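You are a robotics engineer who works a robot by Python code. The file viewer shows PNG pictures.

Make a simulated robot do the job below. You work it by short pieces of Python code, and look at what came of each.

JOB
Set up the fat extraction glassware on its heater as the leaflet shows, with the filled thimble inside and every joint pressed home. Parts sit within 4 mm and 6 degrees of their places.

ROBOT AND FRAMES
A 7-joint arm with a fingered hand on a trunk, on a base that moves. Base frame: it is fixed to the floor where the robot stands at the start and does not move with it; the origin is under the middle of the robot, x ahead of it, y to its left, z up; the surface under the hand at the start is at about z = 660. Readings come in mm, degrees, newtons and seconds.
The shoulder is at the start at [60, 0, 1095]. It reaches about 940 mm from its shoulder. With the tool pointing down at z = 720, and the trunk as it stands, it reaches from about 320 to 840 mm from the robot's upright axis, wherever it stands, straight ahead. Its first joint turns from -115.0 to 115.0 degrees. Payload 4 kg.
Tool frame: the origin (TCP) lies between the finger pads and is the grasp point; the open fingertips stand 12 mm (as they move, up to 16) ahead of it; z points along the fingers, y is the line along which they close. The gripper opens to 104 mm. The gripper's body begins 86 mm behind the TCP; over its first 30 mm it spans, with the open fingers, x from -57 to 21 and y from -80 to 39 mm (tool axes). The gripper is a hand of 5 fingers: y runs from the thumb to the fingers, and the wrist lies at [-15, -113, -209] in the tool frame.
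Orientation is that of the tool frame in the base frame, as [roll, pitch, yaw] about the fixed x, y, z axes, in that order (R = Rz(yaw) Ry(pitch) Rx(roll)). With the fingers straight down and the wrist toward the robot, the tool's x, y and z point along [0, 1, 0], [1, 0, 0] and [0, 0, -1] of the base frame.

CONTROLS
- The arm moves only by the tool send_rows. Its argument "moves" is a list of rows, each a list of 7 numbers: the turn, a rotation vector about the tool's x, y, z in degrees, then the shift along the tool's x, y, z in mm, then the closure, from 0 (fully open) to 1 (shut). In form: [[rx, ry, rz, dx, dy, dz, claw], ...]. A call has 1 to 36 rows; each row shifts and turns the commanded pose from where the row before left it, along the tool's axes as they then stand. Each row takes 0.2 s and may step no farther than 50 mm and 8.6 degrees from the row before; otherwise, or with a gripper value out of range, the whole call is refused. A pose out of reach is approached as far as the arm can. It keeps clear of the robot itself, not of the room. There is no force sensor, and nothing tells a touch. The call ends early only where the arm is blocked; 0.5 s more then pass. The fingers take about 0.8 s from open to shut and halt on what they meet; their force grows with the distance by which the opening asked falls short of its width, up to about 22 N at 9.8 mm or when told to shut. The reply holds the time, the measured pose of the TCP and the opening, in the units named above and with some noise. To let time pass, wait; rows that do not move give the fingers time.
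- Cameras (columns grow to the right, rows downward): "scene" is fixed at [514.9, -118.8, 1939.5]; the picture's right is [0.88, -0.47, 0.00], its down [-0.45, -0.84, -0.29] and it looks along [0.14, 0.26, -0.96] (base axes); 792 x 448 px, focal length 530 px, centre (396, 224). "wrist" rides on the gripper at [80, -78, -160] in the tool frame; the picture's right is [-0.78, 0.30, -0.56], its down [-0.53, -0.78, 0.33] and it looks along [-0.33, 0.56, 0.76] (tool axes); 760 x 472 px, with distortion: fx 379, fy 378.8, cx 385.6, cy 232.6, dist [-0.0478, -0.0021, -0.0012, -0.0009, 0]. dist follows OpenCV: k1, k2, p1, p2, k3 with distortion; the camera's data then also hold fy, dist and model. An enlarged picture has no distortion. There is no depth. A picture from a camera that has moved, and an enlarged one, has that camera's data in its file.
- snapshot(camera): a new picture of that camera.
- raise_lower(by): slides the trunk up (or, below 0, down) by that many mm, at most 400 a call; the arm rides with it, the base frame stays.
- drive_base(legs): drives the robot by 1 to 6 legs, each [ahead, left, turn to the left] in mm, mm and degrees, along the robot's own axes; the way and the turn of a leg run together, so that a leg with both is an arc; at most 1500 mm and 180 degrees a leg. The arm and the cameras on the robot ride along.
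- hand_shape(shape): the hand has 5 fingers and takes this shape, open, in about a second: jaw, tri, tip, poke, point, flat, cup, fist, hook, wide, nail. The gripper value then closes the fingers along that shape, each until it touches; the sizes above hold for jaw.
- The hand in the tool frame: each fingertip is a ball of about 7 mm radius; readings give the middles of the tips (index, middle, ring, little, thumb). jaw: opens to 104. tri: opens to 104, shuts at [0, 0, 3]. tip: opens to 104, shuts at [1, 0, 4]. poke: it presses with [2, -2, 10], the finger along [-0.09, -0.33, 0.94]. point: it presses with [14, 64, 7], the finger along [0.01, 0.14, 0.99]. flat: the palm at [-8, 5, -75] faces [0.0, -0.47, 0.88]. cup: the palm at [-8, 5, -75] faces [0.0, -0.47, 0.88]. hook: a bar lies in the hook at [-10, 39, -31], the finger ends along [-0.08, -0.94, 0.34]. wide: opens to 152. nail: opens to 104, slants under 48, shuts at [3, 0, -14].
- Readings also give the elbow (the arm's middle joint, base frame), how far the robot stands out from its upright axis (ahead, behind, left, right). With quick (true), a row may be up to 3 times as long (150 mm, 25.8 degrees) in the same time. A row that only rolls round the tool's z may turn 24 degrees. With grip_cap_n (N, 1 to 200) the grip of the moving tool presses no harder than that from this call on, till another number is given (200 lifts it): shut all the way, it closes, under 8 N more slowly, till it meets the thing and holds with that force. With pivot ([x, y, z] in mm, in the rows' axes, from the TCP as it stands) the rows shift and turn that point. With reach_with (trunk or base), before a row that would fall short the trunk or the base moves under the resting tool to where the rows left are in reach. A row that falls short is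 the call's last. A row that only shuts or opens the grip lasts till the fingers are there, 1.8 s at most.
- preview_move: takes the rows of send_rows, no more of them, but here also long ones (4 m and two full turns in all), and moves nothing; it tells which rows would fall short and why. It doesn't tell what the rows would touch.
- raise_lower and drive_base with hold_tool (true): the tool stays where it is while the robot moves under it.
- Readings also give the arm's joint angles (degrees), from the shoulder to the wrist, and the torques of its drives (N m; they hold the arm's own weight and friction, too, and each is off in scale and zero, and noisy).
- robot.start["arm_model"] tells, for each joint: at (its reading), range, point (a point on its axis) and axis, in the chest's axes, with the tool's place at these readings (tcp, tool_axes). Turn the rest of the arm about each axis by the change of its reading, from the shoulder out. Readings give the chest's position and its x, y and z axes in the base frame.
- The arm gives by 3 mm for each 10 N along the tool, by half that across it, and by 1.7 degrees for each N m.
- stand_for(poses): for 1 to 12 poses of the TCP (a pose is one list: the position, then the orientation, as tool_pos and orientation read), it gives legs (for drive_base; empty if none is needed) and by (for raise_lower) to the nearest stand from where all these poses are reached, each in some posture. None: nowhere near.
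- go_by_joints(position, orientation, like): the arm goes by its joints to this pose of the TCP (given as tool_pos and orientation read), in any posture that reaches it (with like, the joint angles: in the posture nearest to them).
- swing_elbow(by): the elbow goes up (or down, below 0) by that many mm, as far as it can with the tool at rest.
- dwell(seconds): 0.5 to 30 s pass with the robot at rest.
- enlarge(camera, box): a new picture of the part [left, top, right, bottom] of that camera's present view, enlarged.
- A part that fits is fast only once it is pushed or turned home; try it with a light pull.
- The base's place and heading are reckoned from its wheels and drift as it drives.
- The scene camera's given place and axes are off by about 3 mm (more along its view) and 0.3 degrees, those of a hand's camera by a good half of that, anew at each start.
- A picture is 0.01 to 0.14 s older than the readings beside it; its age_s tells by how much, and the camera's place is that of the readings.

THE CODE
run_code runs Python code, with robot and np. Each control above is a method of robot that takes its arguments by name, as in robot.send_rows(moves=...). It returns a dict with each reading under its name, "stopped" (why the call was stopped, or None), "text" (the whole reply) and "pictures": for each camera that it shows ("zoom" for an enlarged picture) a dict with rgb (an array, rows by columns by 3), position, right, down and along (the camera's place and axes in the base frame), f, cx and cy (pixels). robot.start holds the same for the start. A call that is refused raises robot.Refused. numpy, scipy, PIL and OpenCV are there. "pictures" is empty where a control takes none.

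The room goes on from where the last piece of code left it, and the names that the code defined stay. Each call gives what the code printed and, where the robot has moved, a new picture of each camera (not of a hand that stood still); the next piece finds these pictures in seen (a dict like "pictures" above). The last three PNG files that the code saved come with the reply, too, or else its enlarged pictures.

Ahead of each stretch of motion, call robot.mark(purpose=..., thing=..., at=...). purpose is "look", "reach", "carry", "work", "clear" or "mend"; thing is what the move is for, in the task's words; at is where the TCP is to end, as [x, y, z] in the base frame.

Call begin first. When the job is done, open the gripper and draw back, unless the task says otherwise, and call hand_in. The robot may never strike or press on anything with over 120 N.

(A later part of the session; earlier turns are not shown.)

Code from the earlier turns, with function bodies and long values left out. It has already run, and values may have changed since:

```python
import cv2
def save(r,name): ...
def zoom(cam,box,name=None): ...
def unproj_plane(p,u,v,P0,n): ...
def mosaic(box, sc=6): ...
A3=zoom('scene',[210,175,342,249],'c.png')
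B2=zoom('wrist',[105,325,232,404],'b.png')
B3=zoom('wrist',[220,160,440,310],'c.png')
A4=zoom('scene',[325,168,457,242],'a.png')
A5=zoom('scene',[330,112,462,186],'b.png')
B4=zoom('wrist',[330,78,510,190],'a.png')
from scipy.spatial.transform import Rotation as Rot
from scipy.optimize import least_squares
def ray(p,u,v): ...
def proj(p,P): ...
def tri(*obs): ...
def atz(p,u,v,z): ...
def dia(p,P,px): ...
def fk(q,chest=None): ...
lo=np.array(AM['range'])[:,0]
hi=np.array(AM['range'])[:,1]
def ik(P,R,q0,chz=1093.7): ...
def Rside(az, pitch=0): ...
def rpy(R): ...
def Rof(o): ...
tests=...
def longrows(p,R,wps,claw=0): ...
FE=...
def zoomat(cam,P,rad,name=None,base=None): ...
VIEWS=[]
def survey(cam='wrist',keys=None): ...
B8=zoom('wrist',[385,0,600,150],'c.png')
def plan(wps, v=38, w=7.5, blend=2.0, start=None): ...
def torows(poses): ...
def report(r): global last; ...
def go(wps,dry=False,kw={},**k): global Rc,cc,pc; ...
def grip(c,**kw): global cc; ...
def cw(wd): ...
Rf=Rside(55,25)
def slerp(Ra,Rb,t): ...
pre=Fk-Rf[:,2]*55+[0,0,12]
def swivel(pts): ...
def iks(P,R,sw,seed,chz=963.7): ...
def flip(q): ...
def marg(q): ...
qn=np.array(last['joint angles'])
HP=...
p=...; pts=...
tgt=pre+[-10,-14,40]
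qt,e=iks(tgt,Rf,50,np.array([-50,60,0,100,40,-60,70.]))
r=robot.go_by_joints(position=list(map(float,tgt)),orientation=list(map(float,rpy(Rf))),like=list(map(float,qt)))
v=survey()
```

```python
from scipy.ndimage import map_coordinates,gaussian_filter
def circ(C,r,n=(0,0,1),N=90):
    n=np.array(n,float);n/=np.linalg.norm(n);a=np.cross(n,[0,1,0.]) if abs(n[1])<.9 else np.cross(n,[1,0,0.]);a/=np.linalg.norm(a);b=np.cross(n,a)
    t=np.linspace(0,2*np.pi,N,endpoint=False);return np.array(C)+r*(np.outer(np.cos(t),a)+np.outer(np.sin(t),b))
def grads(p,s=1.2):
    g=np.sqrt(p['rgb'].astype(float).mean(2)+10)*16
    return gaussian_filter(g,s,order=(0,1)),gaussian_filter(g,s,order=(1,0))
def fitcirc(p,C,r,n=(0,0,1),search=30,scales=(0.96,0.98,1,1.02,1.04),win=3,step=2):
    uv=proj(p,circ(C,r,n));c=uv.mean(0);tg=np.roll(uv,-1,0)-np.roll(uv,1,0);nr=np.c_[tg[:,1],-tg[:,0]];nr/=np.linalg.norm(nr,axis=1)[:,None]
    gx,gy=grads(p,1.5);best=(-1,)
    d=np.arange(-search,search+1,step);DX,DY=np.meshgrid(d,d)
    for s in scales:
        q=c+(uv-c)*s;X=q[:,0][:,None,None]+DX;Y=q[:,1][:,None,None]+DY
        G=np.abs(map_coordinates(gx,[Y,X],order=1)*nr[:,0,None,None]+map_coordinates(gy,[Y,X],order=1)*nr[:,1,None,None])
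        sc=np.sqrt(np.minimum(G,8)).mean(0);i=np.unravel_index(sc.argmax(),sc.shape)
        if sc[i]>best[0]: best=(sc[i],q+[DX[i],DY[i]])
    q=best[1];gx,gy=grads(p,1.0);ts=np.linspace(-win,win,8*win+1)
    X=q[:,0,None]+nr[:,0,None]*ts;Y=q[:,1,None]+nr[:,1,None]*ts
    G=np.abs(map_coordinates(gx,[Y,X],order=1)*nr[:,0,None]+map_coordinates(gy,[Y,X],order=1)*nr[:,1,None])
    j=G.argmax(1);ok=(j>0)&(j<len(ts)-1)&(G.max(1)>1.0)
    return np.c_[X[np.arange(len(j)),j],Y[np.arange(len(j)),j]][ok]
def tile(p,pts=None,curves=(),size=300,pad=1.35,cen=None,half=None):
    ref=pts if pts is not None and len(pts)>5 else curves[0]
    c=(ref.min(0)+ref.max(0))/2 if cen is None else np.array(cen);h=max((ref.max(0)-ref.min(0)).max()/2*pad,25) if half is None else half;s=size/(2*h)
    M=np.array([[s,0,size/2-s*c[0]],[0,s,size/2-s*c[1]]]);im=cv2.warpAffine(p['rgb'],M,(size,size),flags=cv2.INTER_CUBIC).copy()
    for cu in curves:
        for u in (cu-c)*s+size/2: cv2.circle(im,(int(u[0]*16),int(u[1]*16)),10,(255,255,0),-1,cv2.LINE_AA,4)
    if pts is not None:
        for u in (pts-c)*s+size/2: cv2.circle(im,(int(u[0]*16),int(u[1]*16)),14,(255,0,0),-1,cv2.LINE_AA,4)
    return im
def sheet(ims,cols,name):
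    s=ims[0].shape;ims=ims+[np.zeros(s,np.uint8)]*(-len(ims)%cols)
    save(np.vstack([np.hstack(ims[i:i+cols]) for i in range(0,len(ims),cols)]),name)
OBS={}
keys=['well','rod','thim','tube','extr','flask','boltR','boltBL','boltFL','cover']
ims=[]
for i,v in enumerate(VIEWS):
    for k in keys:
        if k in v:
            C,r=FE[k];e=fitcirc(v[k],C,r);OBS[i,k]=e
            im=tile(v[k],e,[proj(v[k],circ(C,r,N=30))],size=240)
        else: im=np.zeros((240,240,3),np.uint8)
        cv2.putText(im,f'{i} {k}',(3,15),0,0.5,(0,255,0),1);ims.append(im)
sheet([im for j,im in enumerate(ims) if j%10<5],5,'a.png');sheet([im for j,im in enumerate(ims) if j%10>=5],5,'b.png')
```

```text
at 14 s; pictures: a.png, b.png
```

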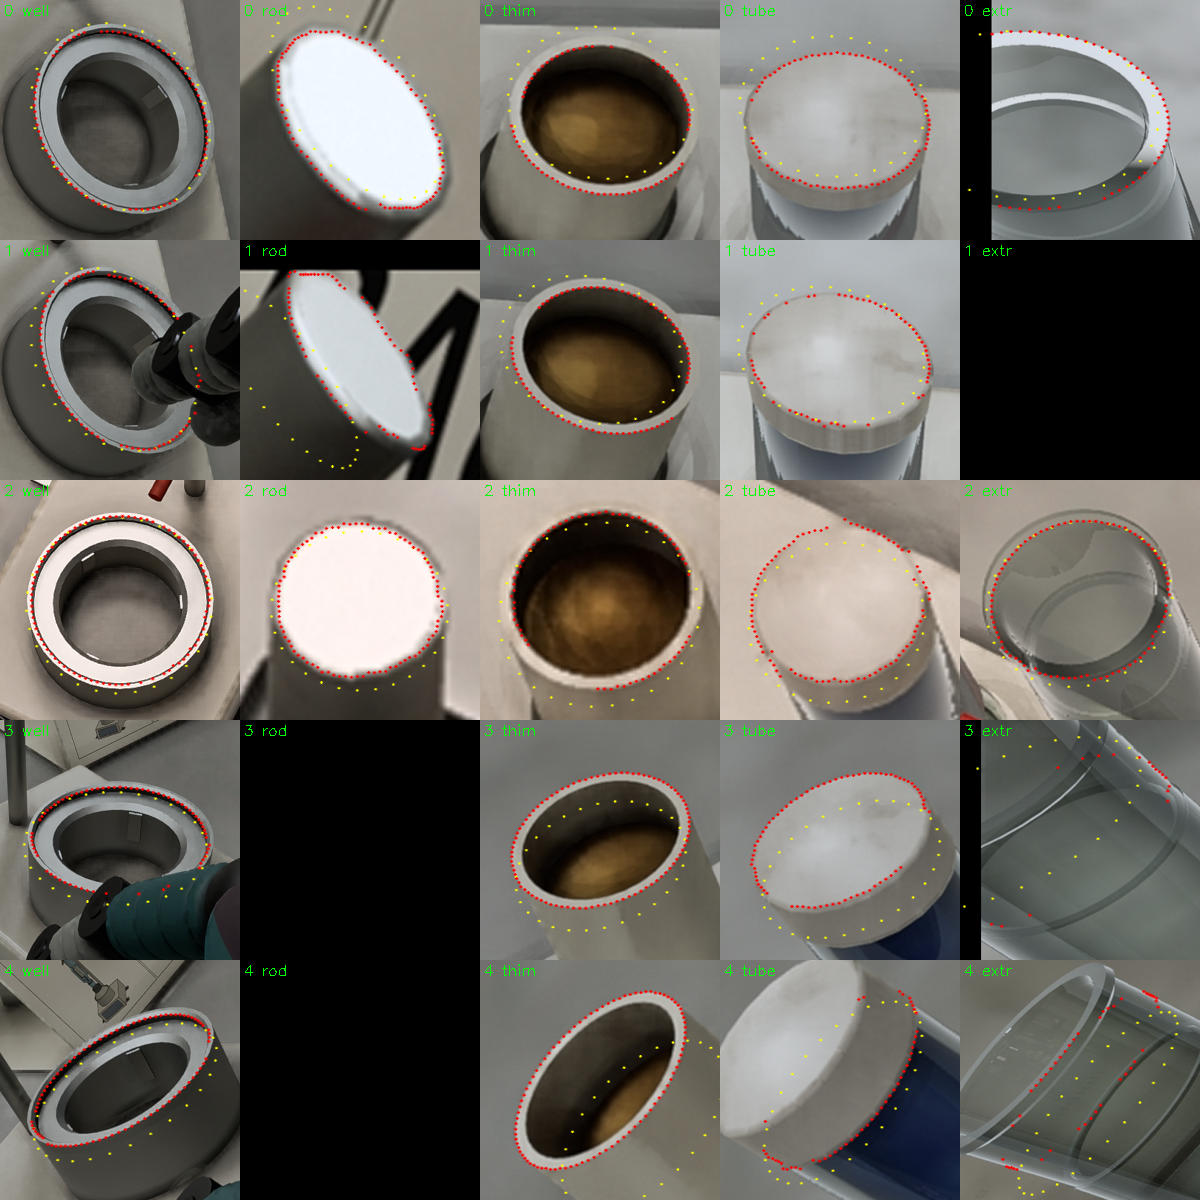

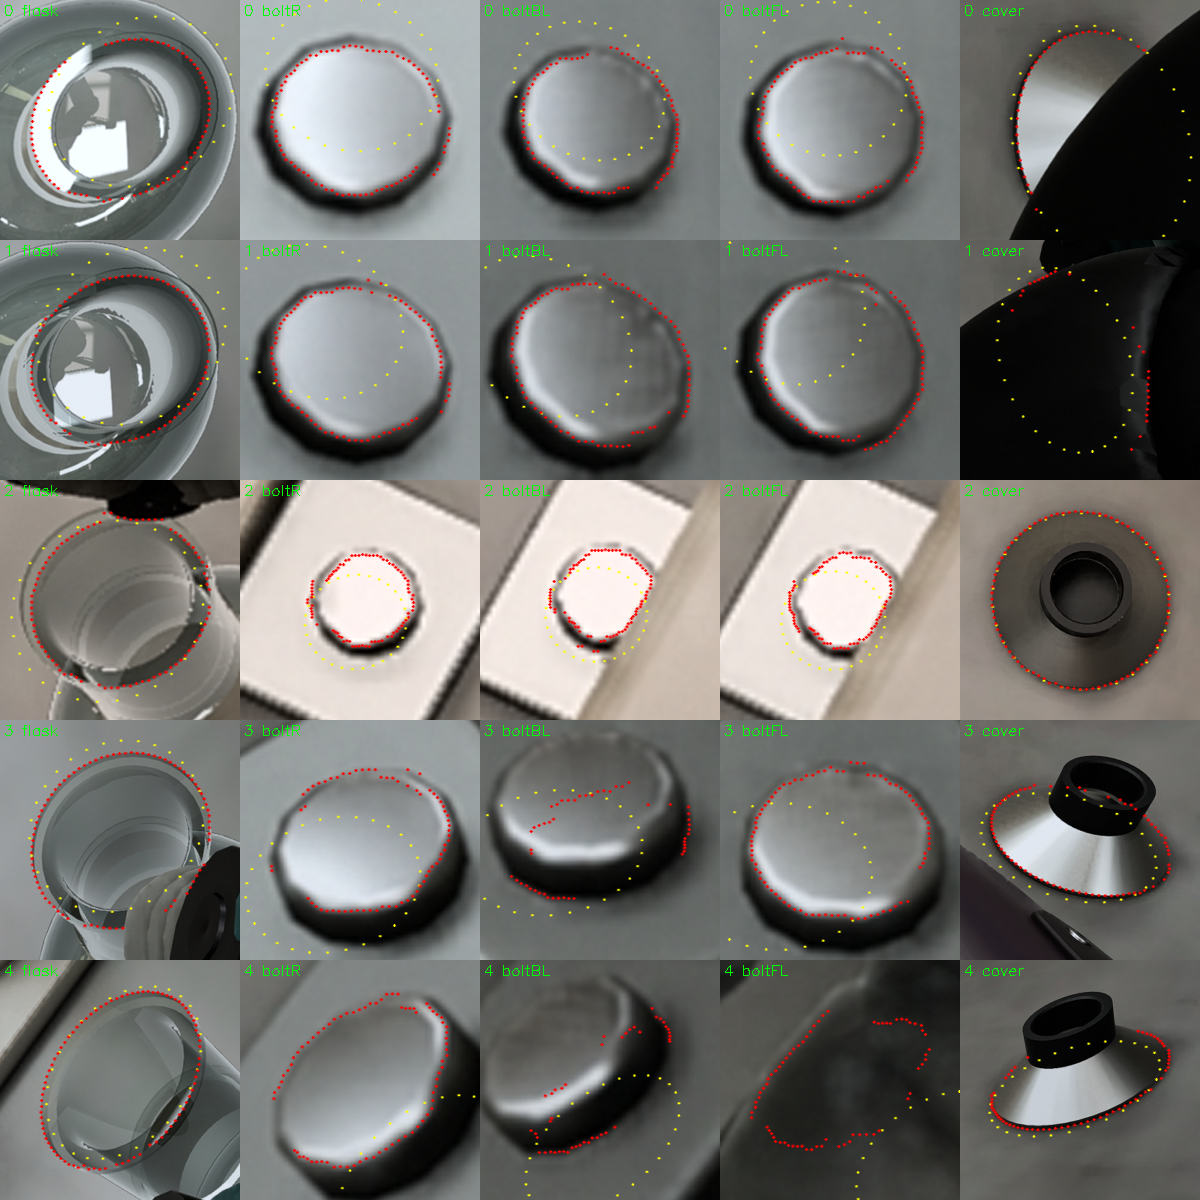

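```python
CAL={'wrist':np.zeros(6),'scene':np.zeros(6)}
def cor(p,cam=None,x=None):
    if cam is None: cam='scene' if p['position'][2]>1800 else 'wrist'
    x=CAL[cam] if x is None else x
    M=np.c_[p['right'],p['down'],p['along']];U,_,Vt=np.linalg.svd(M);M=U@Vt
    M2=M@Rot.from_rotvec(x[3:6],degrees=True).as_matrix();q=dict(p)
    q['position']=p['position']+M@x[:3];q['right'],q['down'],q['along']=M2.T;return q
def samp(p,C,r,e,n=(0,0,1)):
    n=np.array(n,float);n/=np.linalg.norm(n);a=np.cross([0,1,0.],n);a/=np.linalg.norm(a);b=np.cross(n,a)
    M=np.array([p['right'],p['down'],p['along']]);K=np.array([[p['f'],0,p['cx']],[0,p['f'],p['cy']],[0,0,1]])
    Hi=np.linalg.inv(K@M@np.c_[a,b,np.array(C)-p['position']]);Q=Hi.T@np.diag([1,1,-r*r])@Hi
    x=np.c_[e,np.ones(len(e))];Qx=x@Q;return (Qx*x).sum(1)/(2*np.hypot(Qx[:,0],Qx[:,1]))
def bundle(OBS,FE,radii,verbose=True):
    # OBS[(view,key[,sub])]; radii: dict (key,sub)->(r,dz)
    ks=sorted({o[1] for o in OBS});rk=sorted({(o[1],o[2] if len(o)>2 else 0) for o in OBS});vs=sorted({o[0] for o in OBS if VIEWS[o[0]]['cam']=='wrist'})
    x0=np.r_[CAL['wrist'],CAL['scene'],np.zeros(6*len(vs)),np.concatenate([FE[k][0] for k in ks]),[radii[k] for k in rk]]
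    o1=12+6*len(vs);o2=o1+3*len(ks)
    def parts(x):
        out={}
        for o,e in OBS.items():
            if len(e)<8: continue
            v=VIEWS[o[0]];k=o[1];sub=o[2] if len(o)>2 else 0
            c=x[6:12] if v['cam']=='scene' else x[:6]+x[12+6*vs.index(o[0]):18+6*vs.index(o[0])]
            j=o1+3*ks.index(k);out[o]=samp(cor(v[k],v['cam'],c),x[j:j+3],x[o2+rk.index((k,sub))],e)
        return out
    def f(x):
        rs=[np.sign(s)*np.sqrt(2*(np.sqrt(1+s*s)-1))*0.25 for s in parts(x).values()]
        return np.concatenate(rs+[x[:3]/1.5,x[3:6]/0.2,x[6:9]/np.array([3,3,6]),x[9:12]/0.3,(x[12:o1].reshape(-1,6)/[.3,.3,.3,.04,.04,.04]).ravel()])
    s=least_squares(f,x0,x_scale='jac',max_nfev=40);x=s.x
    CAL['wrist']=x[:6].copy();CAL['scene']=x[6:12].copy()
    cov=np.linalg.inv(s.jac.T@s.jac);sd=np.sqrt(np.diag(cov))
    for i,k in enumerate(rk): radii[k]=x[o2+i]
    for i,k in enumerate(ks): FE[k]=(x[o1+3*i:o1+3*i+3].copy(),radii.get((k,0),FE[k][1]))
    if verbose:
        print('wrist',np.round(x[:6],2).tolist(),np.round(sd[:6],2).tolist());print('scene',np.round(x[6:12],2).tolist())
        for i,vv in enumerate(vs): print(' view',vv,np.round(x[12+6*i:18+6*i],2).tolist())
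        for i,k in enumerate(ks): print(k,FE[k][0],sd[o1+3*i:o1+3*i+3],[round(radii[q],2) for q in rk if q[0]==k])
        print({o:round(float(np.median(np.abs(s))),1) for o,s in parts(x).items() if np.median(np.abs(s))>0.7})
    return x
bad=[(3,'extr'),(4,'extr'),(4,'tube'),(1,'cover'),(3,'boltBL'),(4,'boltBL'),(4,'boltFL'),(0,'cover'),(3,'cover'),(4,'cover'),(2,'cover'),(0,'extr'),(2,'extr')]
RAD={(k,0):FE[k][1] for k in FE}
x=bundle({o:e for o,e in OBS.items() if o not in bad},FE,RAD)
```

```text
wrist [0.22, 2.35, 1.28, 0.06, -0.04, -0.09] [0.91, 0.86, 1.34, 0.07, 0.08, 0.11]
scene [-1.12, -1.24, -1.81, -0.28, -0.19, -0.0]
 view 0 [0.26, 0.07, 0.19, -0.0, 0.04, -0.02]
 view 1 [-0.08, -0.07, -0.33, 0.01, -0.03, -0.01]
 view 3 [-0.18, 0.32, 0.15, -0.05, 0.06, -0.06]
 view 4 [0.02, -0.23, 0.04, 0.05, -0.07, 0.08]
boltBL [702.9 370.6 661.9] [1.9 0.8 1.4] [np.float64(4.61)]
boltFL [603.9 300.8 662.2] [1.7 0.9 1.3] [np.float64(4.52)]
boltR [621.  399.9 660.3] [1.7 0.8 1.3] [np.float64(4.42)]
flask [420.7 366.4 770.3] [1.4 0.8 1. ] [np.float64(15.29)]
rod [ 761.6  305.  1006.6] [1.7 0.9 0.8] [np.float64(5.58)]
thim [584.6 456.1 715.3] [1.7 0.7 1.2] [np.float64(12.9)]
tube [541.  512.5 746.5] [1.6 0.7 1.1] [np.float64(11.68)]
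well [686.9 253.8 745.1] [1.7 1.  1.1] [np.float64(47.62)]
{(0, 'well'): 1.5, (0, 'rod'): 1.3, (0, 'thim'): 3.1, (0, 'tube'): 1.7, (0, 'flask'): 2.2, (0, 'boltFL'): 1.1, (1, 'well'): 0.9, (1, 'rod'): 12.4, (1, 'thim'): 1.9, (1, 'tube'): 1.3, (1, 'flask'): 3.0, (1, 'boltFL'): 0.8, (2, 'well'): 1.8, (2, 'thim'): 4.4, (2, 'tube'): 1.7, (2, 'flask'): 3.9, (2, 'boltBL'): 1.1, (2, 'boltFL'): 0.9, (3, 'well'): 1.2, (3, 'thim'): 15.5, (3, 'flask'): 3.7, (3, 'boltFL'): 0.8, (4, 'well'): 5.1, (4, 'thim'): 30.5, (4, 'flask'): 6.2, (4, 'boltR'): 9.4}
at 14 s; pictures: none, as the robot has not moved
```

```python
CAL={'wrist':np.zeros(6),'scene':np.zeros(6)}
for k in ['well','thim','tube','flask','boltR','boltBL','boltFL','rod']:
    ob=[]
    for i in (0,1,3,4):
        if (i,k) in OBS and (i,k) not in bad:
            c=cv2.fitEllipse(OBS[i,k].astype(np.float32))[0];ob.append((VIEWS[i][k],*c))
    X,res=tri(*ob);print(k,X,res)
    if k!='rod':FE[k]=(X,FE[k][1])
FE['rod']=(np.array([765,305,1011.]),6);FE['extr']=(np.array([497.5,591,839.]),21.5);FE['cover']=(np.array([706,-3,661.]),46.3)
def fitmulti(p,C,rs,n=(0,0,1),search=14,win=2.5,step=1):
    # rs: list of (r,polarity) polarity +1 brighter outside, -1 darker outside, 0 any
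    gx,gy=grads(p,1.3);d=np.arange(-search,search+1,step);DX,DY=np.meshgrid(d,d);sc=0;L=[]
    for r,pol in rs:
        uv=proj(p,circ(C,r,n));c=uv.mean(0);tg=np.roll(uv,-1,0)-np.roll(uv,1,0);nr=np.c_[tg[:,1],-tg[:,0]];nr/=np.linalg.norm(nr,axis=1)[:,None]
        nr*=np.sign(((uv-c)*nr).sum(1))[:,None];L.append((uv,nr,pol))
        X=uv[:,0][:,None,None]+DX;Y=uv[:,1][:,None,None]+DY
        G=map_coordinates(gx,[Y,X],order=1)*nr[:,0,None,None]+map_coordinates(gy,[Y,X],order=1)*nr[:,1,None,None]
        G=np.abs(G) if pol==0 else np.maximum(G*pol,0);sc=sc+np.sqrt(np.minimum(G,8)).mean(0)
    i=np.unravel_index(sc.argmax(),sc.shape);gx,gy=grads(p,1.0);ts=np.linspace(-win,win,int(8*win)+1);out=[]
    for uv,nr,pol in L:
        q=uv+[DX[i],DY[i]];X=q[:,0,None]+nr[:,0,None]*ts;Y=q[:,1,None]+nr[:,1,None]*ts
        G=map_coordinates(gx,[Y,X],order=1)*nr[:,0,None]+map_coordinates(gy,[Y,X],order=1)*nr[:,1,None]
        G=np.abs(G) if pol==0 else G*pol;j=G.argmax(1);ok=(j>0)&(j<len(ts)-1)&(G.max(1)>0.8)
        out.append(np.c_[X[np.arange(len(j)),j],Y[np.arange(len(j)),j]][ok])
    return out
POL={'well':[-1,1],'thim':[-1,1],'tube':[0],'flask':[0,0],'extr':[0,0],'rod':[-1],'boltR':[-1],'boltBL':[-1],'boltFL':[-1]}
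RAD={('well',0):50.2,('well',1):47.8,('thim',0):13.2,('thim',1):11.7,('tube',0):12,('flask',0):16,('flask',1):13.8,('extr',0):21.4,('extr',1):18.3,('rod',0):5.6,('boltR',0):4.4,('boltBL',0):4.4,('boltFL',0):4.4}
def refit(search,skip=(),views=None,show=True,win=3):
    global OBS2
    OBS2={};ims=[]
    for i,v in enumerate(VIEWS):
        if views and i not in views: continue
        for k in POL:
            if k in v and (i,k) not in skip:
                p=cor(v[k]);rs=[(RAD[k,j],pl) for j,pl in enumerate(POL[k])]
                es=fitmulti(p,FE[k][0],rs,search=search,win=win)
                for j,e in enumerate(es): OBS2[i,k,j]=e
                im=tile(p,np.vstack(es),[proj(p,circ(FE[k][0],rs[0][0],N=30))],size=240)
                cv2.putText(im,f'{i} {k}',(3,15),0,0.5,(0,255,0),1);ims.append(im)
    if show: sheet(ims[:20],5,'a.png');sheet(ims[20:],5,'b.png')
refit(22,skip=[(4,'boltFL')])
```

```text
well [686.6 254.4 745.4] [2.5, 1.3, 1.5, 2.2]
thim [581.  455.2 728.2] [1.3, 0.6, 1.0, 1.1]
tube [542.3 513.7 748.6] [0.6, 0.2, 0.8]
flask [422.1 367.6 768.8] [1.8, 0.7, 1.3, 0.9]
boltR [621.  400.6 665. ] [1.3, 0.2, 0.8, 0.8]
boltBL [700.8 372.2 668.6] [0.6, 0.6]
boltFL [605.1 301.8 663.9] [1.3, 0.5, 0.9]
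rod [ 754.9  307.7 1013.2] [0.5, 0.5]
at 14 s; pictures: a.png, b.png
```

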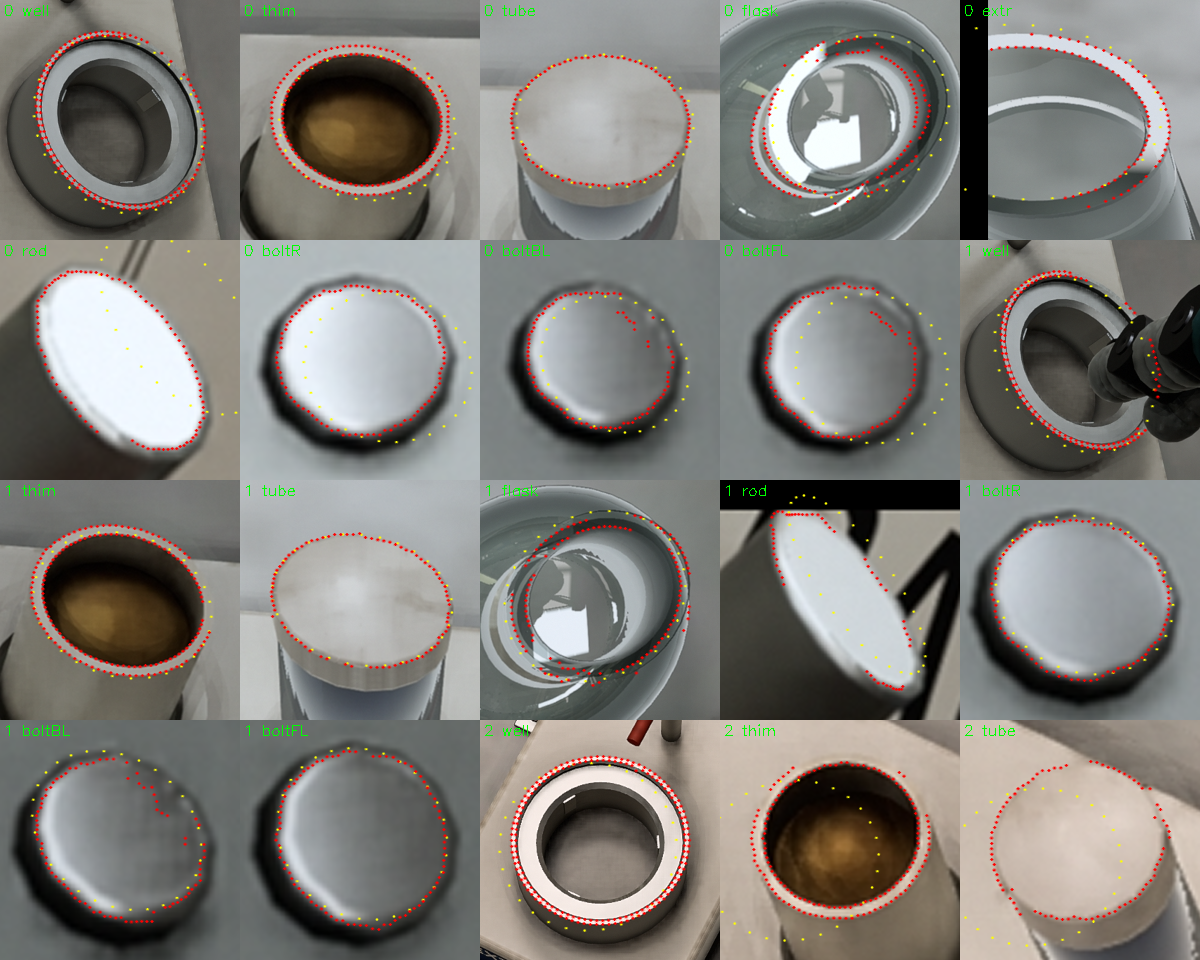

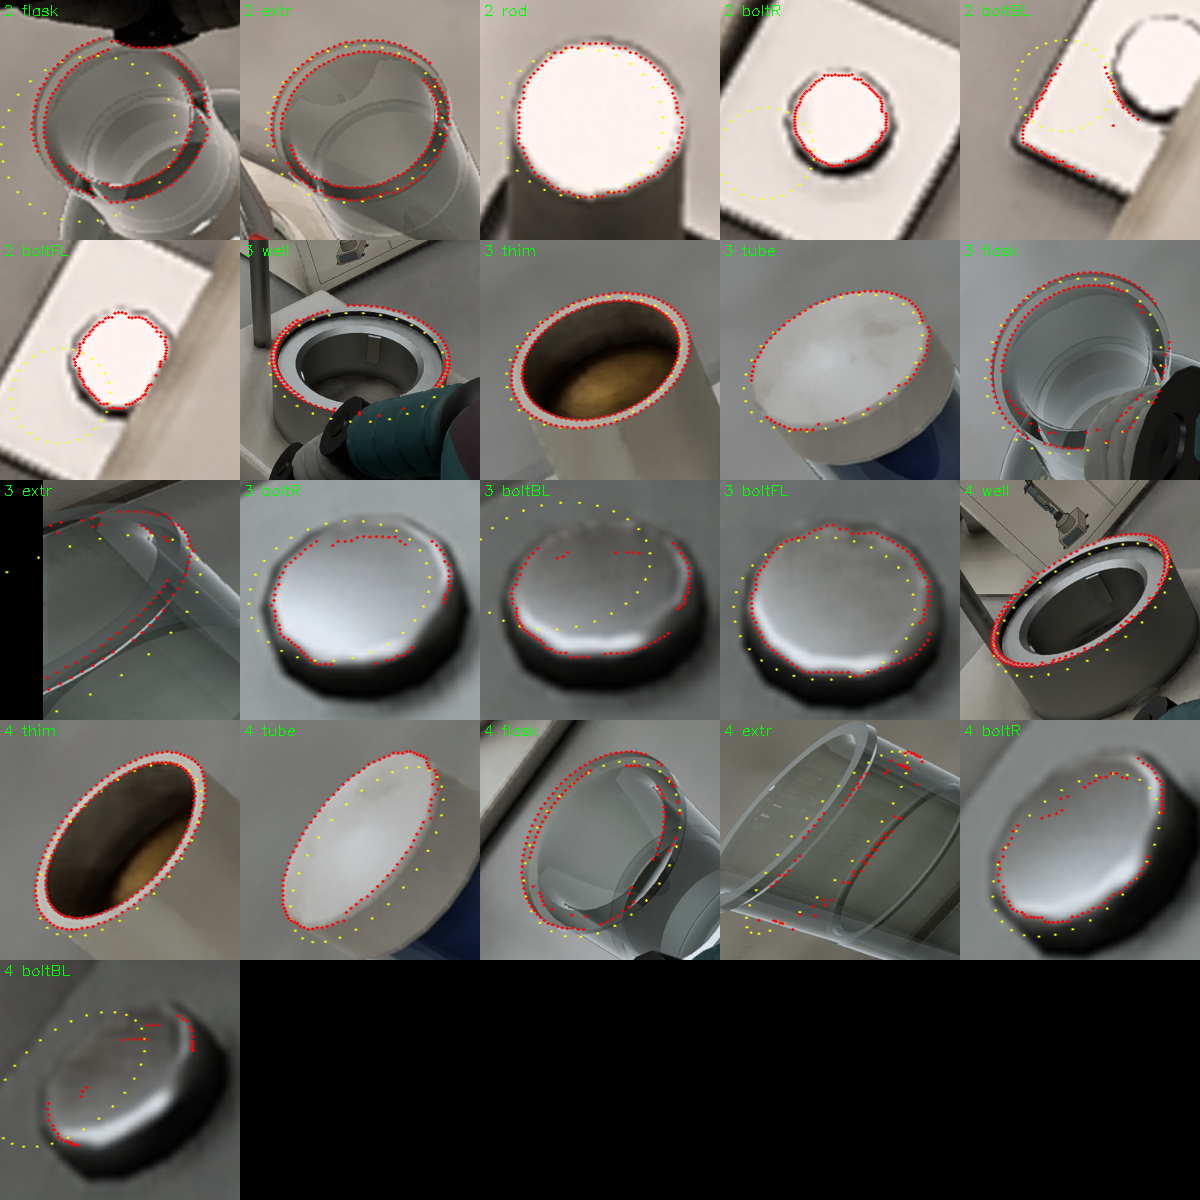

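```python
badk=[(0,'flask'),(1,'flask'),(2,'boltBL'),(3,'extr'),(4,'extr'),(4,'boltBL'),(4,'flask'),(1,'rod')]
x=bundle({o:e for o,e in OBS2.items() if o[:2] not in badk},FE,RAD)
refit(10,skip=[(4,'boltFL')],show=False)
x=bundle({o:e for o,e in OBS2.items() if o[:2] not in [(0,'flask'),(1,'flask'),(3,'extr'),(4,'extr'),(4,'flask')]},FE,RAD)
refit(8,skip=[(4,'boltFL')],win=2.5)
```

```text
wrist [0.33, 0.63, 0.69, -0.07, -0.07, -0.14] [0.84, 0.93, 1.35, 0.08, 0.07, 0.11]
scene [-2.08, -2.7, 1.61, -0.24, -0.22, -0.43]
 view 0 [0.32, 0.07, 0.02, -0.02, 0.05, -0.0]
 view 1 [-0.13, -0.05, 0.38, 0.0, -0.02, 0.01]
 view 3 [-0.33, -0.17, -0.19, 0.03, -0.05, 0.02]
 view 4 [0.15, 0.17, -0.17, -0.01, 0.02, -0.03]
boltBL [699.7 371.4 666.2] [1.8 0.8 1.4] [np.float64(4.21)]
boltFL [599.4 303.  671.4] [1.6 0.9 1.3] [np.float64(4.18)]
boltR [619.  400.2 665. ] [1.6 0.7 1.3] [np.float64(4.27)]
extr [489.9 580.3 853.6] [1.5 0.8 1.3] [np.float64(21.3), np.float64(18.11)]
flask [421.2 366.1 772. ] [1.3 0.8 1.2] [np.float64(15.92), np.float64(13.54)]
rod [ 757.4  304.3 1015.2] [1.7 0.9 0.8] [np.float64(5.58)]
thim [580.1 454.7 728. ] [1.5 0.6 1.1] [np.float64(13.49), np.float64(11.86)]
tube [539.5 511.7 751.1] [1.5 0.6 1.1] [np.float64(11.83)]
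well [686.  254.  749.5] [1.7 0.9 1. ] [np.float64(49.98), np.float64(47.87)]
{(0, 'rod', 0): 11.7, (0, 'boltFL', 0): 1.6, (1, 'well', 0): 0.8, (1, 'tube', 0): 1.1, (2, 'flask', 0): 0.8, (2, 'flask', 1): 1.0, (2, 'boltFL', 0): 5.9, (3, 'well', 0): 1.2, (3, 'well', 1): 1.6, (3, 'tube', 0): 0.8, (3, 'flask', 1): 1.3, (3, 'boltR', 0): 0.8, (3, 'boltFL', 0): 2.8, (4, 'tube', 0): 0.9, (4, 'boltR', 0): 0.7}
wrist [0.26, 0.74, 0.41, -0.06, -0.04, -0.09] [0.82, 0.9, 1.34, 0.08, 0.07, 0.1]
scene [-0.55, -2.92, 0.5, -0.26, -0.27, -0.4]
 view 0 [0.26, 0.09, 0.06, -0.02, 0.05, -0.0]
 view 1 [-0.09, -0.03, 0.29, 0.0, -0.02, 0.01]
 view 3 [-0.34, -0.21, -0.21, 0.01, -0.04, 0.04]
 view 4 [0.19, 0.18, -0.11, -0.0, 0.01, -0.04]
boltBL [701.3 371.3 664. ] [1.8 0.7 1.3] [np.float64(4.03)]
boltFL [599.6 302.8 671.2] [1.6 0.9 1.3] [np.float64(4.16)]
boltR [619.4 400.2 664.4] [1.6 0.7 1.3] [np.float64(4.25)]
extr [490.2 580.6 853.2] [1.4 0.8 1.3] [np.float64(21.37), np.float64(18.15)]
flask [421.3 366.2 771.4] [1.3 0.8 1.2] [np.float64(16.01), np.float64(13.55)]
rod [ 758.3  304.2 1014.8] [1.7 0.9 0.8] [np.float64(5.55)]
thim [580.4 454.8 727.8] [1.5 0.6 1.1] [np.float64(13.51), np.float64(11.88)]
tube [539.7 511.9 751. ] [1.5 0.6 1. ] [np.float64(11.84)]
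well [686.3 253.7 749.3] [1.7 0.9 1. ] [np.float64(50.04), np.float64(47.93)]
{(0, 'tube', 0): 0.7, (0, 'rod', 0): 4.4, (0, 'boltBL', 0): 0.9, (0, 'boltFL', 0): 1.7, (1, 'well', 0): 0.9, (1, 'tube', 0): 1.2, (1, 'rod', 0): 1.2, (1, 'boltR', 0): 0.7, (2, 'flask', 0): 0.9, (2, 'flask', 1): 0.9, (2, 'boltFL', 0): 6.2, (3, 'well', 0): 0.9, (3, 'well', 1): 1.2, (3, 'tube', 0): 0.7, (3, 'flask', 1): 1.3, (3, 'boltR', 0): 0.9, (3, 'boltBL', 0): 1.3, (3, 'boltFL', 0): 3.3, (4, 'tube', 0): 1.0, (4, 'boltR', 0): 1.1, (4, 'boltBL', 0): 1.3}
at 14 s; pictures: a.png, b.png
```

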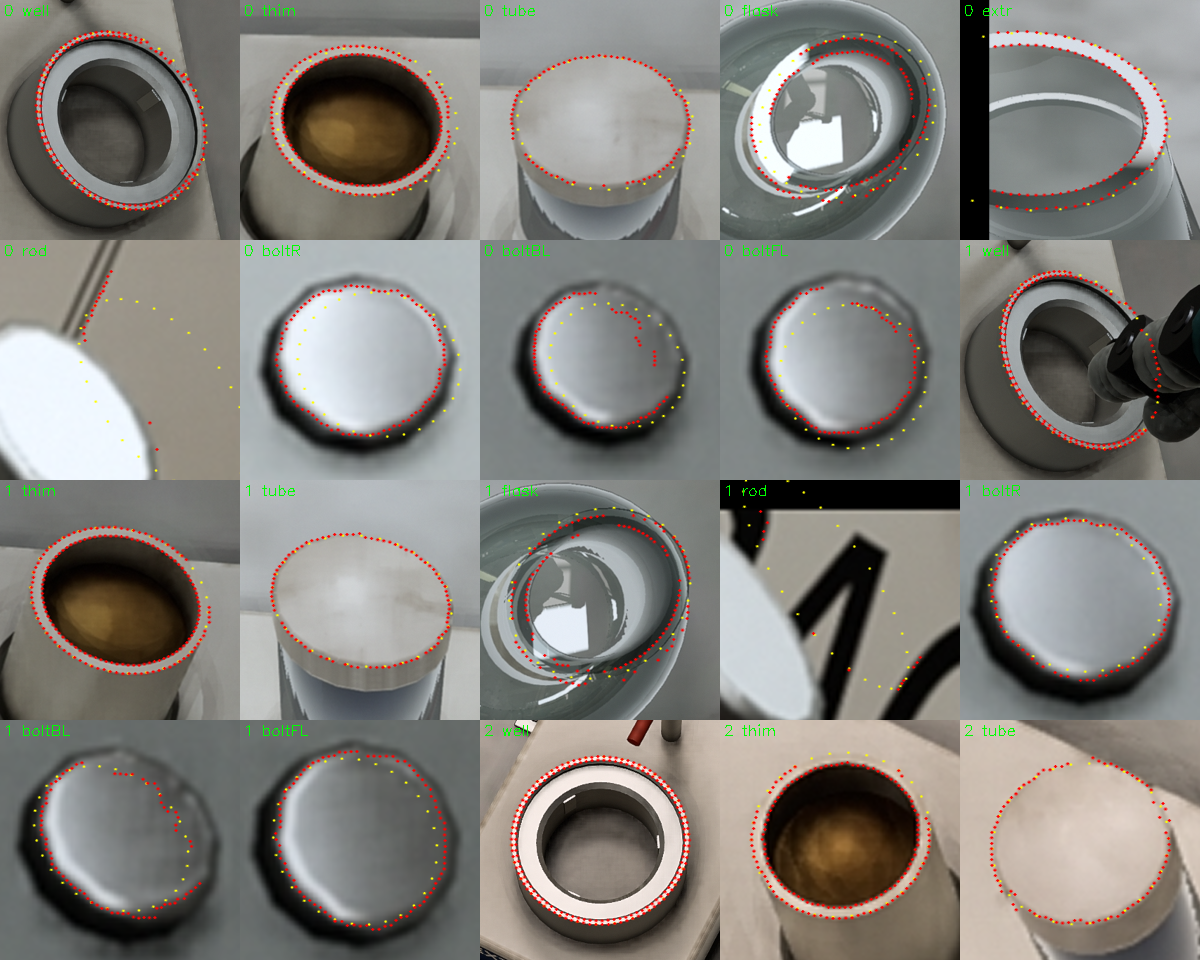

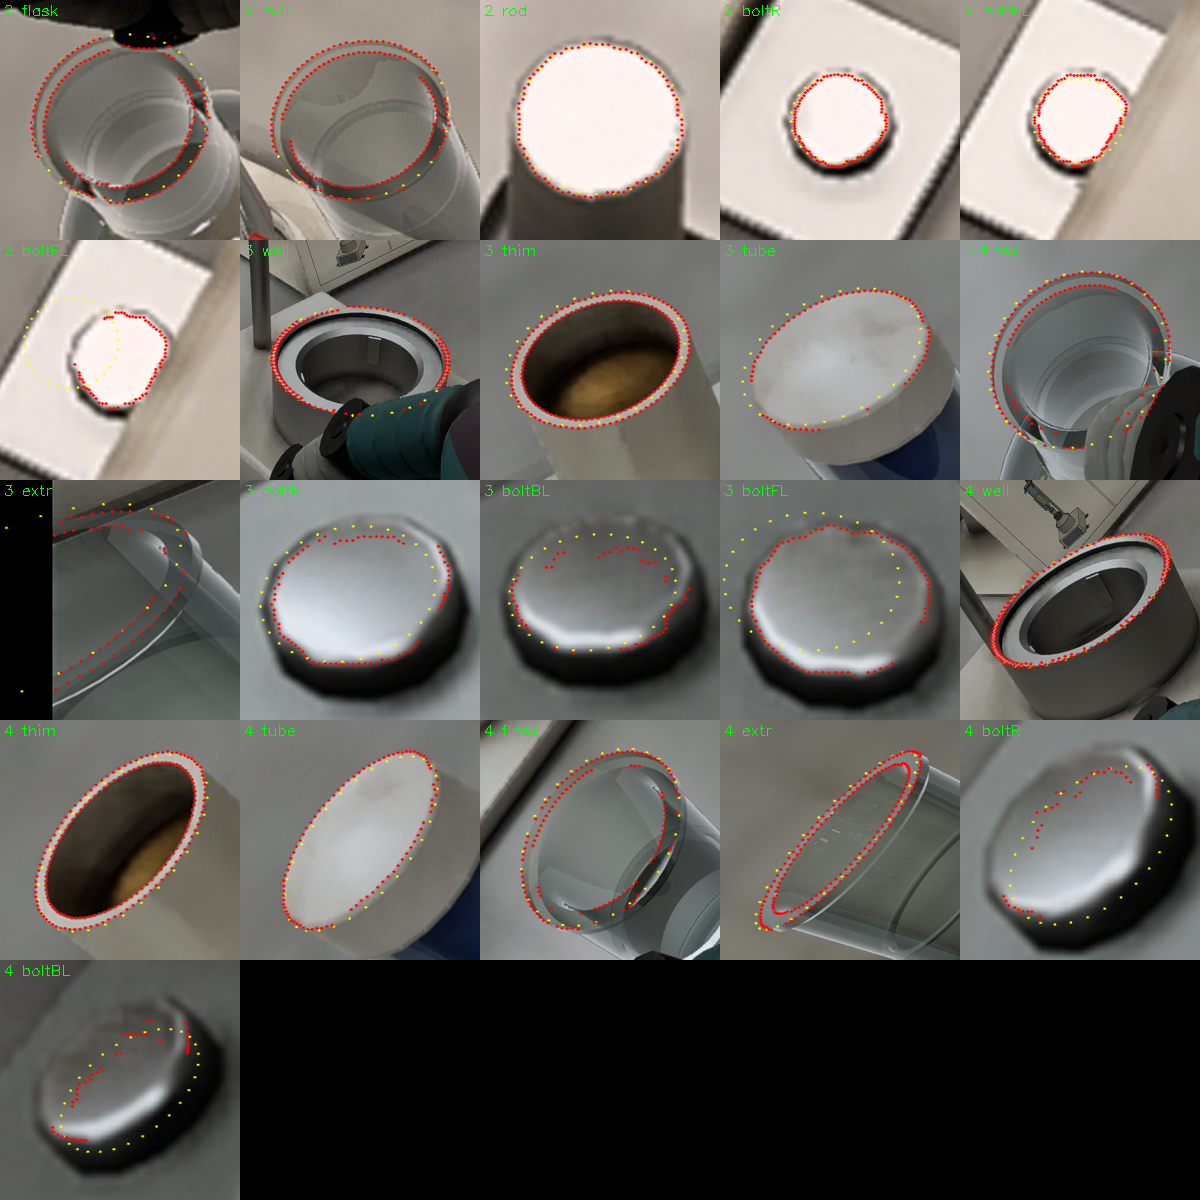

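```python
good={o:e for o,e in OBS2.items() if o[1] not in('boltFL','boltBL','rod') and o[:2] not in [(0,'flask'),(1,'flask'),(3,'extr'),(4,'boltR'),(3,'boltR')] and o!=(4,'flask',1) and o!=(3,'flask',1)}
x=bundle(good,FE,RAD)
def T(*obs): return tri(*[(cor(p),u,v) for p,u,v in obs])
print('rod top',T((A5,465,56),(B4,413,52),(B8,459,20)))
print('rod base',T((A4,484,66),(B3,348,107)))
print('clamp L',T((A5,243,338),(B4,318,454),(B8,378,390)))
print('clamp R',T((A5,401,412),(B8,493,420)))
print('boltBL',T((A4,290,36),(B3,170,151)),'FL',T((A4,158,272),(B3,197,365)))
print('ball',T((A3,380,278),(B2,383,238)))
def overlay(p,circles,name=None,pts=(),sc=1,N=72):
    p=cor(p);im=cv2.resize(p['rgb'],None,fx=sc,fy=sc,interpolation=cv2.INTER_CUBIC) if sc!=1 else p['rgb'].copy()
    for c in circles:
        for u in (proj(p,circ(*c,N=N))+0.5)*sc-0.5: cv2.circle(im,(int(u[0]*16),int(u[1]*16)),14,(255,255,0),-1,cv2.LINE_AA,4)
    for P in pts:
        u=(proj(p,P)[0]+0.5)*sc-0.5; cv2.drawMarker(im,(int(round(u[0])),int(round(u[1]))),(255,0,255),cv2.MARKER_CROSS,10,1)
    if name: save(im,name)
    return im
Wc=FE['well'][0]
cs=[(Wc,50),(Wc-[0,0,3],36.3),(Wc-[0,0,6],33.3),(Wc-[0,0,38],33.3),(Wc-[0,0,38],50)]
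sheet([overlay(VIEWS[i]['well'],cs) for i in (0,3,4)]+[overlay(VIEWS[4]['cover'],[([701,-1,661],46.3),([701,-1,703],23)])],2,'a.png')
overlay(A4,cs,'b.png',sc=1.5)
```

```text
wrist [-0.56, -0.09, 0.02, -0.12, 0.08, -0.09] [0.8, 0.84, 1.34, 0.07, 0.07, 0.1]
scene [0.21, -0.64, 2.52, -0.15, -0.3, -0.32]
 view 0 [0.28, 0.02, 0.06, -0.0, 0.05, -0.01]
 view 1 [-0.11, -0.07, 0.45, 0.0, -0.01, 0.01]
 view 3 [-0.35, -0.08, -0.38, 0.01, -0.03, 0.07]
 view 4 [0.15, 0.13, -0.13, -0.01, 0.0, -0.08]
boltR [619.8 400.1 664.8] [1.7 0.7 1.4] [np.float64(4.31)]
extr [491.1 581.3 852.2] [1.4 0.6 0.9] [np.float64(21.36), np.float64(18.12)]
flask [421.9 366.8 770.2] [1.3 0.7 1. ] [np.float64(16.12), np.float64(13.36)]
thim [581.  454.9 727.7] [1.6 0.6 1.1] [np.float64(13.51), np.float64(11.88)]
tube [540.2 512.  751.1] [1.5 0.6 1. ] [np.float64(11.84)]
well [686.6 253.7 749.6] [1.7 0.9 1. ] [np.float64(50.03), np.float64(47.91)]
{(0, 'tube', 0): 1.0, (1, 'well', 0): 0.7, (1, 'tube', 0): 1.1, (4, 'tube', 0): 0.7}
rod top (array([ 759.7,  306.1, 1009.9]), [0.3, 0.8, 0.7])
rod base (array([760.8, 305.8, 708.8]), [0.9, 0.9])
clamp L (array([658.2, 269.7, 965.3]), [0.4, 0.9, 0.8])
clamp R (array([692. , 221.6, 965.9]), [0.1, 0.1])
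boltBL (array([701.7, 371.8, 664. ]), [0.1, 0.1]) FL (array([603.9, 302.7, 663. ]), [0.1, 0.1])
ball (array([421.6, 368. , 681.5]), [0.5, 0.5])
at 14 s; pictures: a.png, b.png
```

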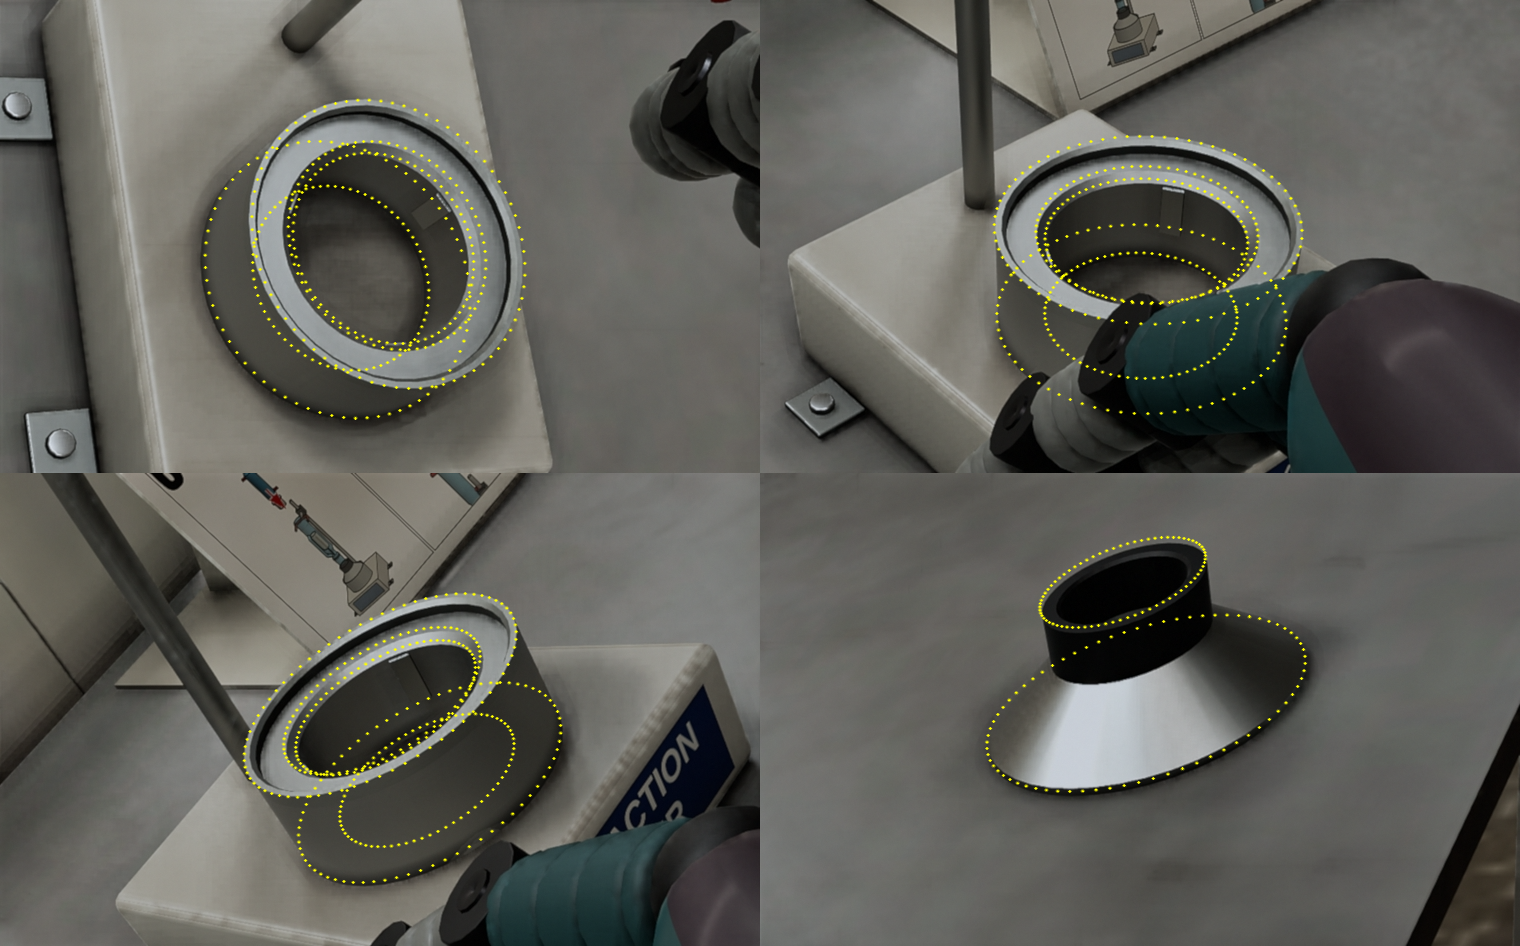

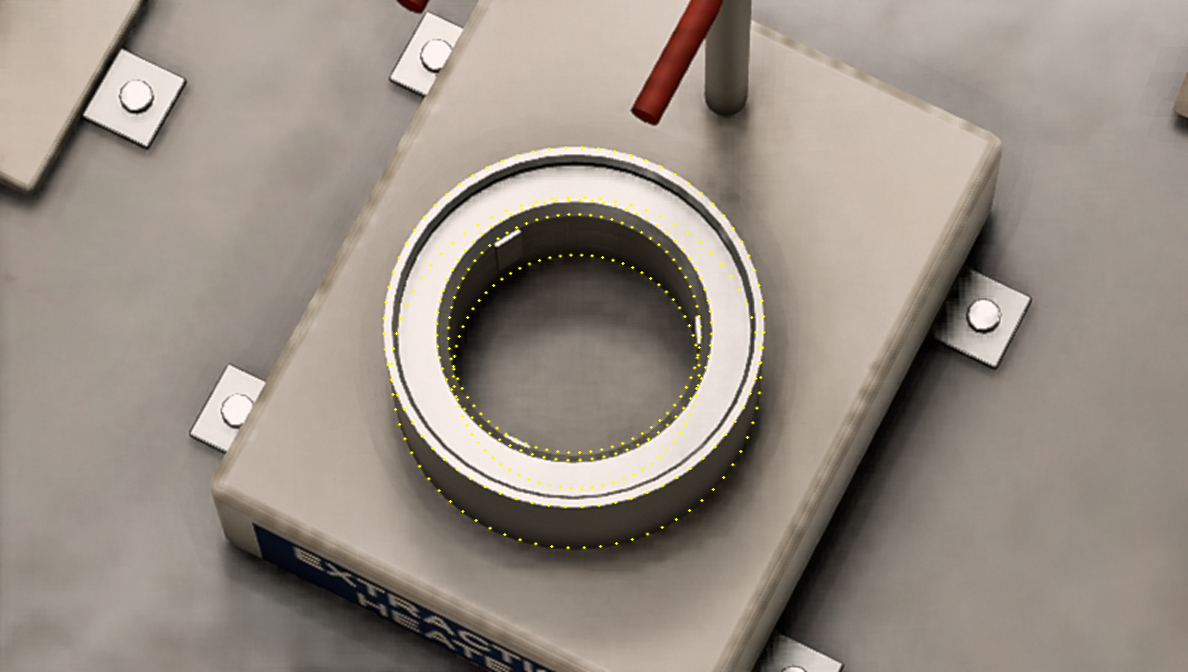

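```python
AZ=35.2
eb=np.array([np.cos(np.radians(AZ)),np.sin(np.radians(AZ)),0]);el=np.array([-eb[1],eb[0],0]);ez=np.array([0,0,1.])
G=np.array([421.9,367.0,751])-Rf[:,2]*2.5
robot.mark(purpose='reach',thing='flask',at=list(map(float,G)))
r=go([(G-Rf[:,2]*25+[0,0,8],Rf,cw(60),30),(G,Rf,cw(56),14)])
v=survey();print(r['fingertips'])
overlay(v['flask'],[FE['flask']],'a.png')
zoom('wrist',[270,190,510,400],'b.png')
zoomat('scene',G,50,'c.png');
```

```text
t 15.7 stopped None pos [422.  364.9 751.5] err [ 1.4 -0.2 -0.6] rot err [-0.06, 0.09, -0.11] w 55.5 q [-14.9, 71.4, 47.9, 122.2, 27.3, -93.5, 35.3] tau [0.24, -14.03, 3.75, -0.99, -0.76, -1.03, -0.11]
[[8.8, 34.6, 4.4], [-8.8, 34.8, 3.4], [-26.0, -7.0, -54.6], [-35.8, -8.3, -62.3], [0.0, -36.7, 2.7]]
at 16 s; pictures: scene, wrist, a.png, b.png, c.png
```

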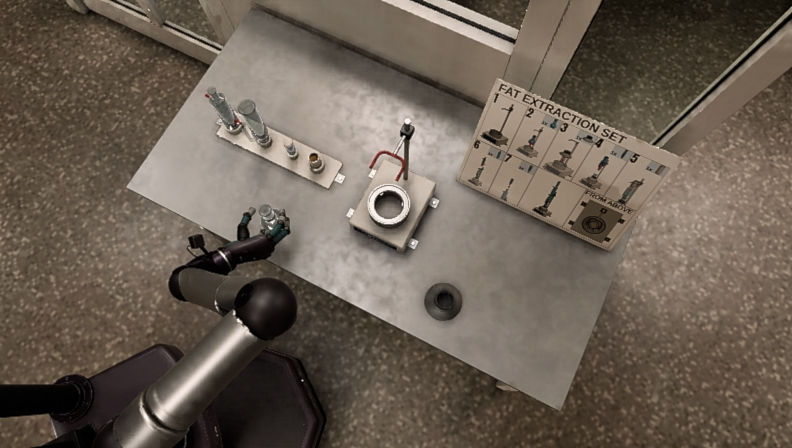

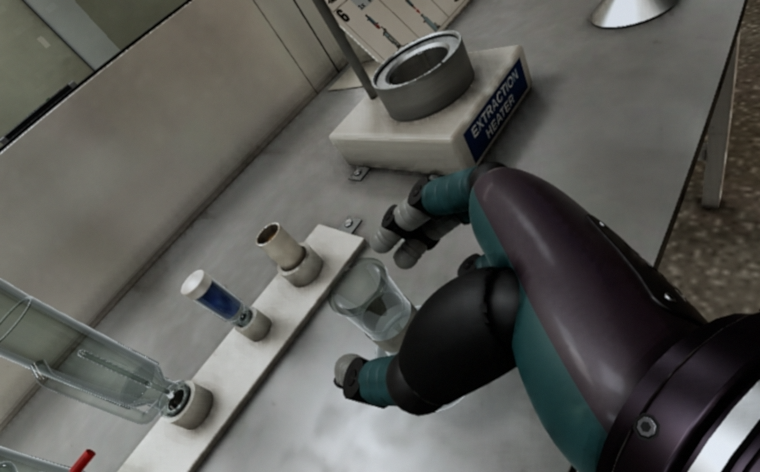

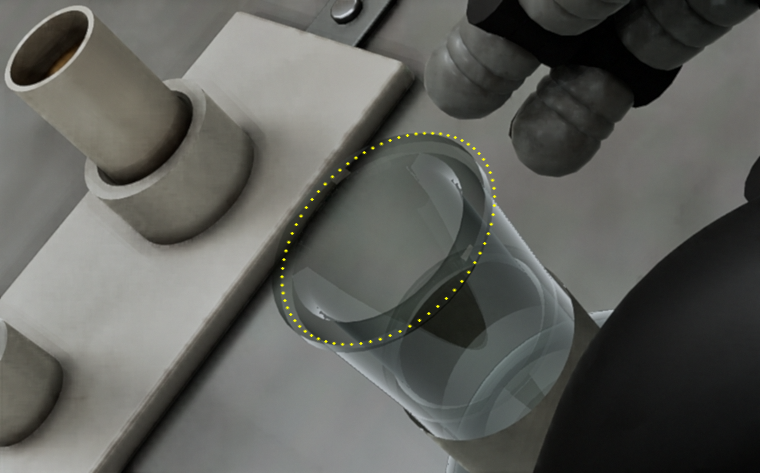

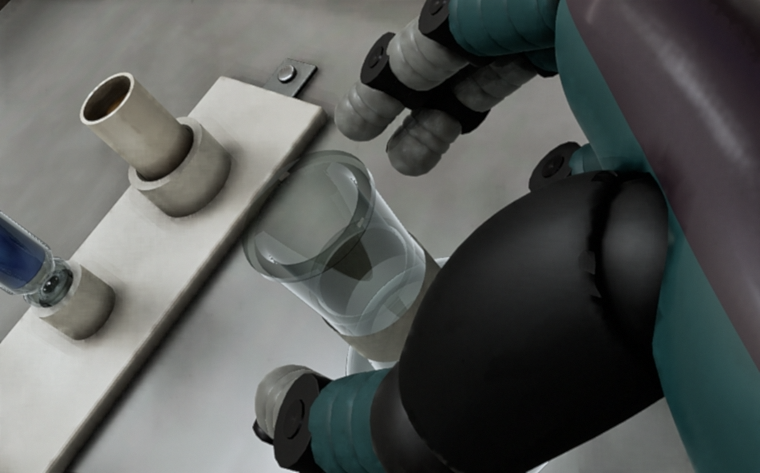

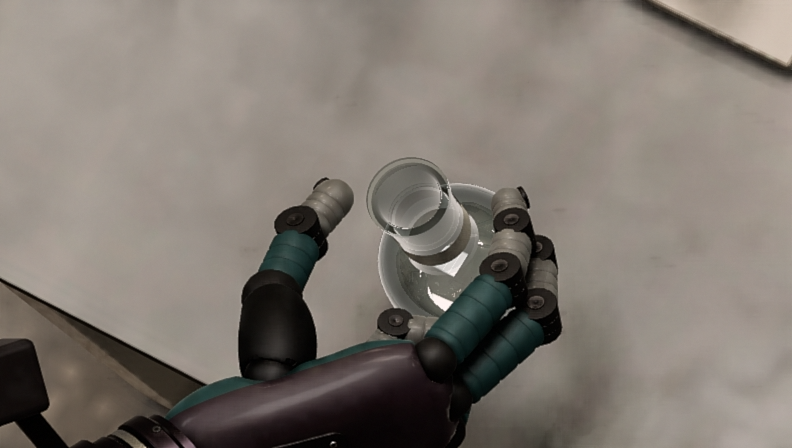

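```python
r=grip(1.0)
pw=zoomat('wrist',FE['flask'][0]-[0,0,15],45)
ps=zoomat('scene',G,50)
cs=[FE['flask']]
overlay(pw,cs,'a.png');overlay(ps,cs,'b.png');
```

```text
t 17.7 stopped None pos [422.  364.7 751.4] err [ 1.4 -0.4 -0.7] rot err [0.02, 0.2, -0.04] w 23.7 q [-14.8, 71.4, 47.9, 122.2, 27.3, -93.5, 35.3] tau [0.65, -14.48, 4.19, -0.97, -0.8, -1.21, -0.09]
[[8.0, 18.2, 2.8], [-10.8, 18.6, 3.0], [-24.8, -7.0, -60.8], [-36.2, -7.3, -67.5], [-0.3, -20.9, 3.5]]
at 18 s; pictures: scene, wrist, a.png, b.png
```

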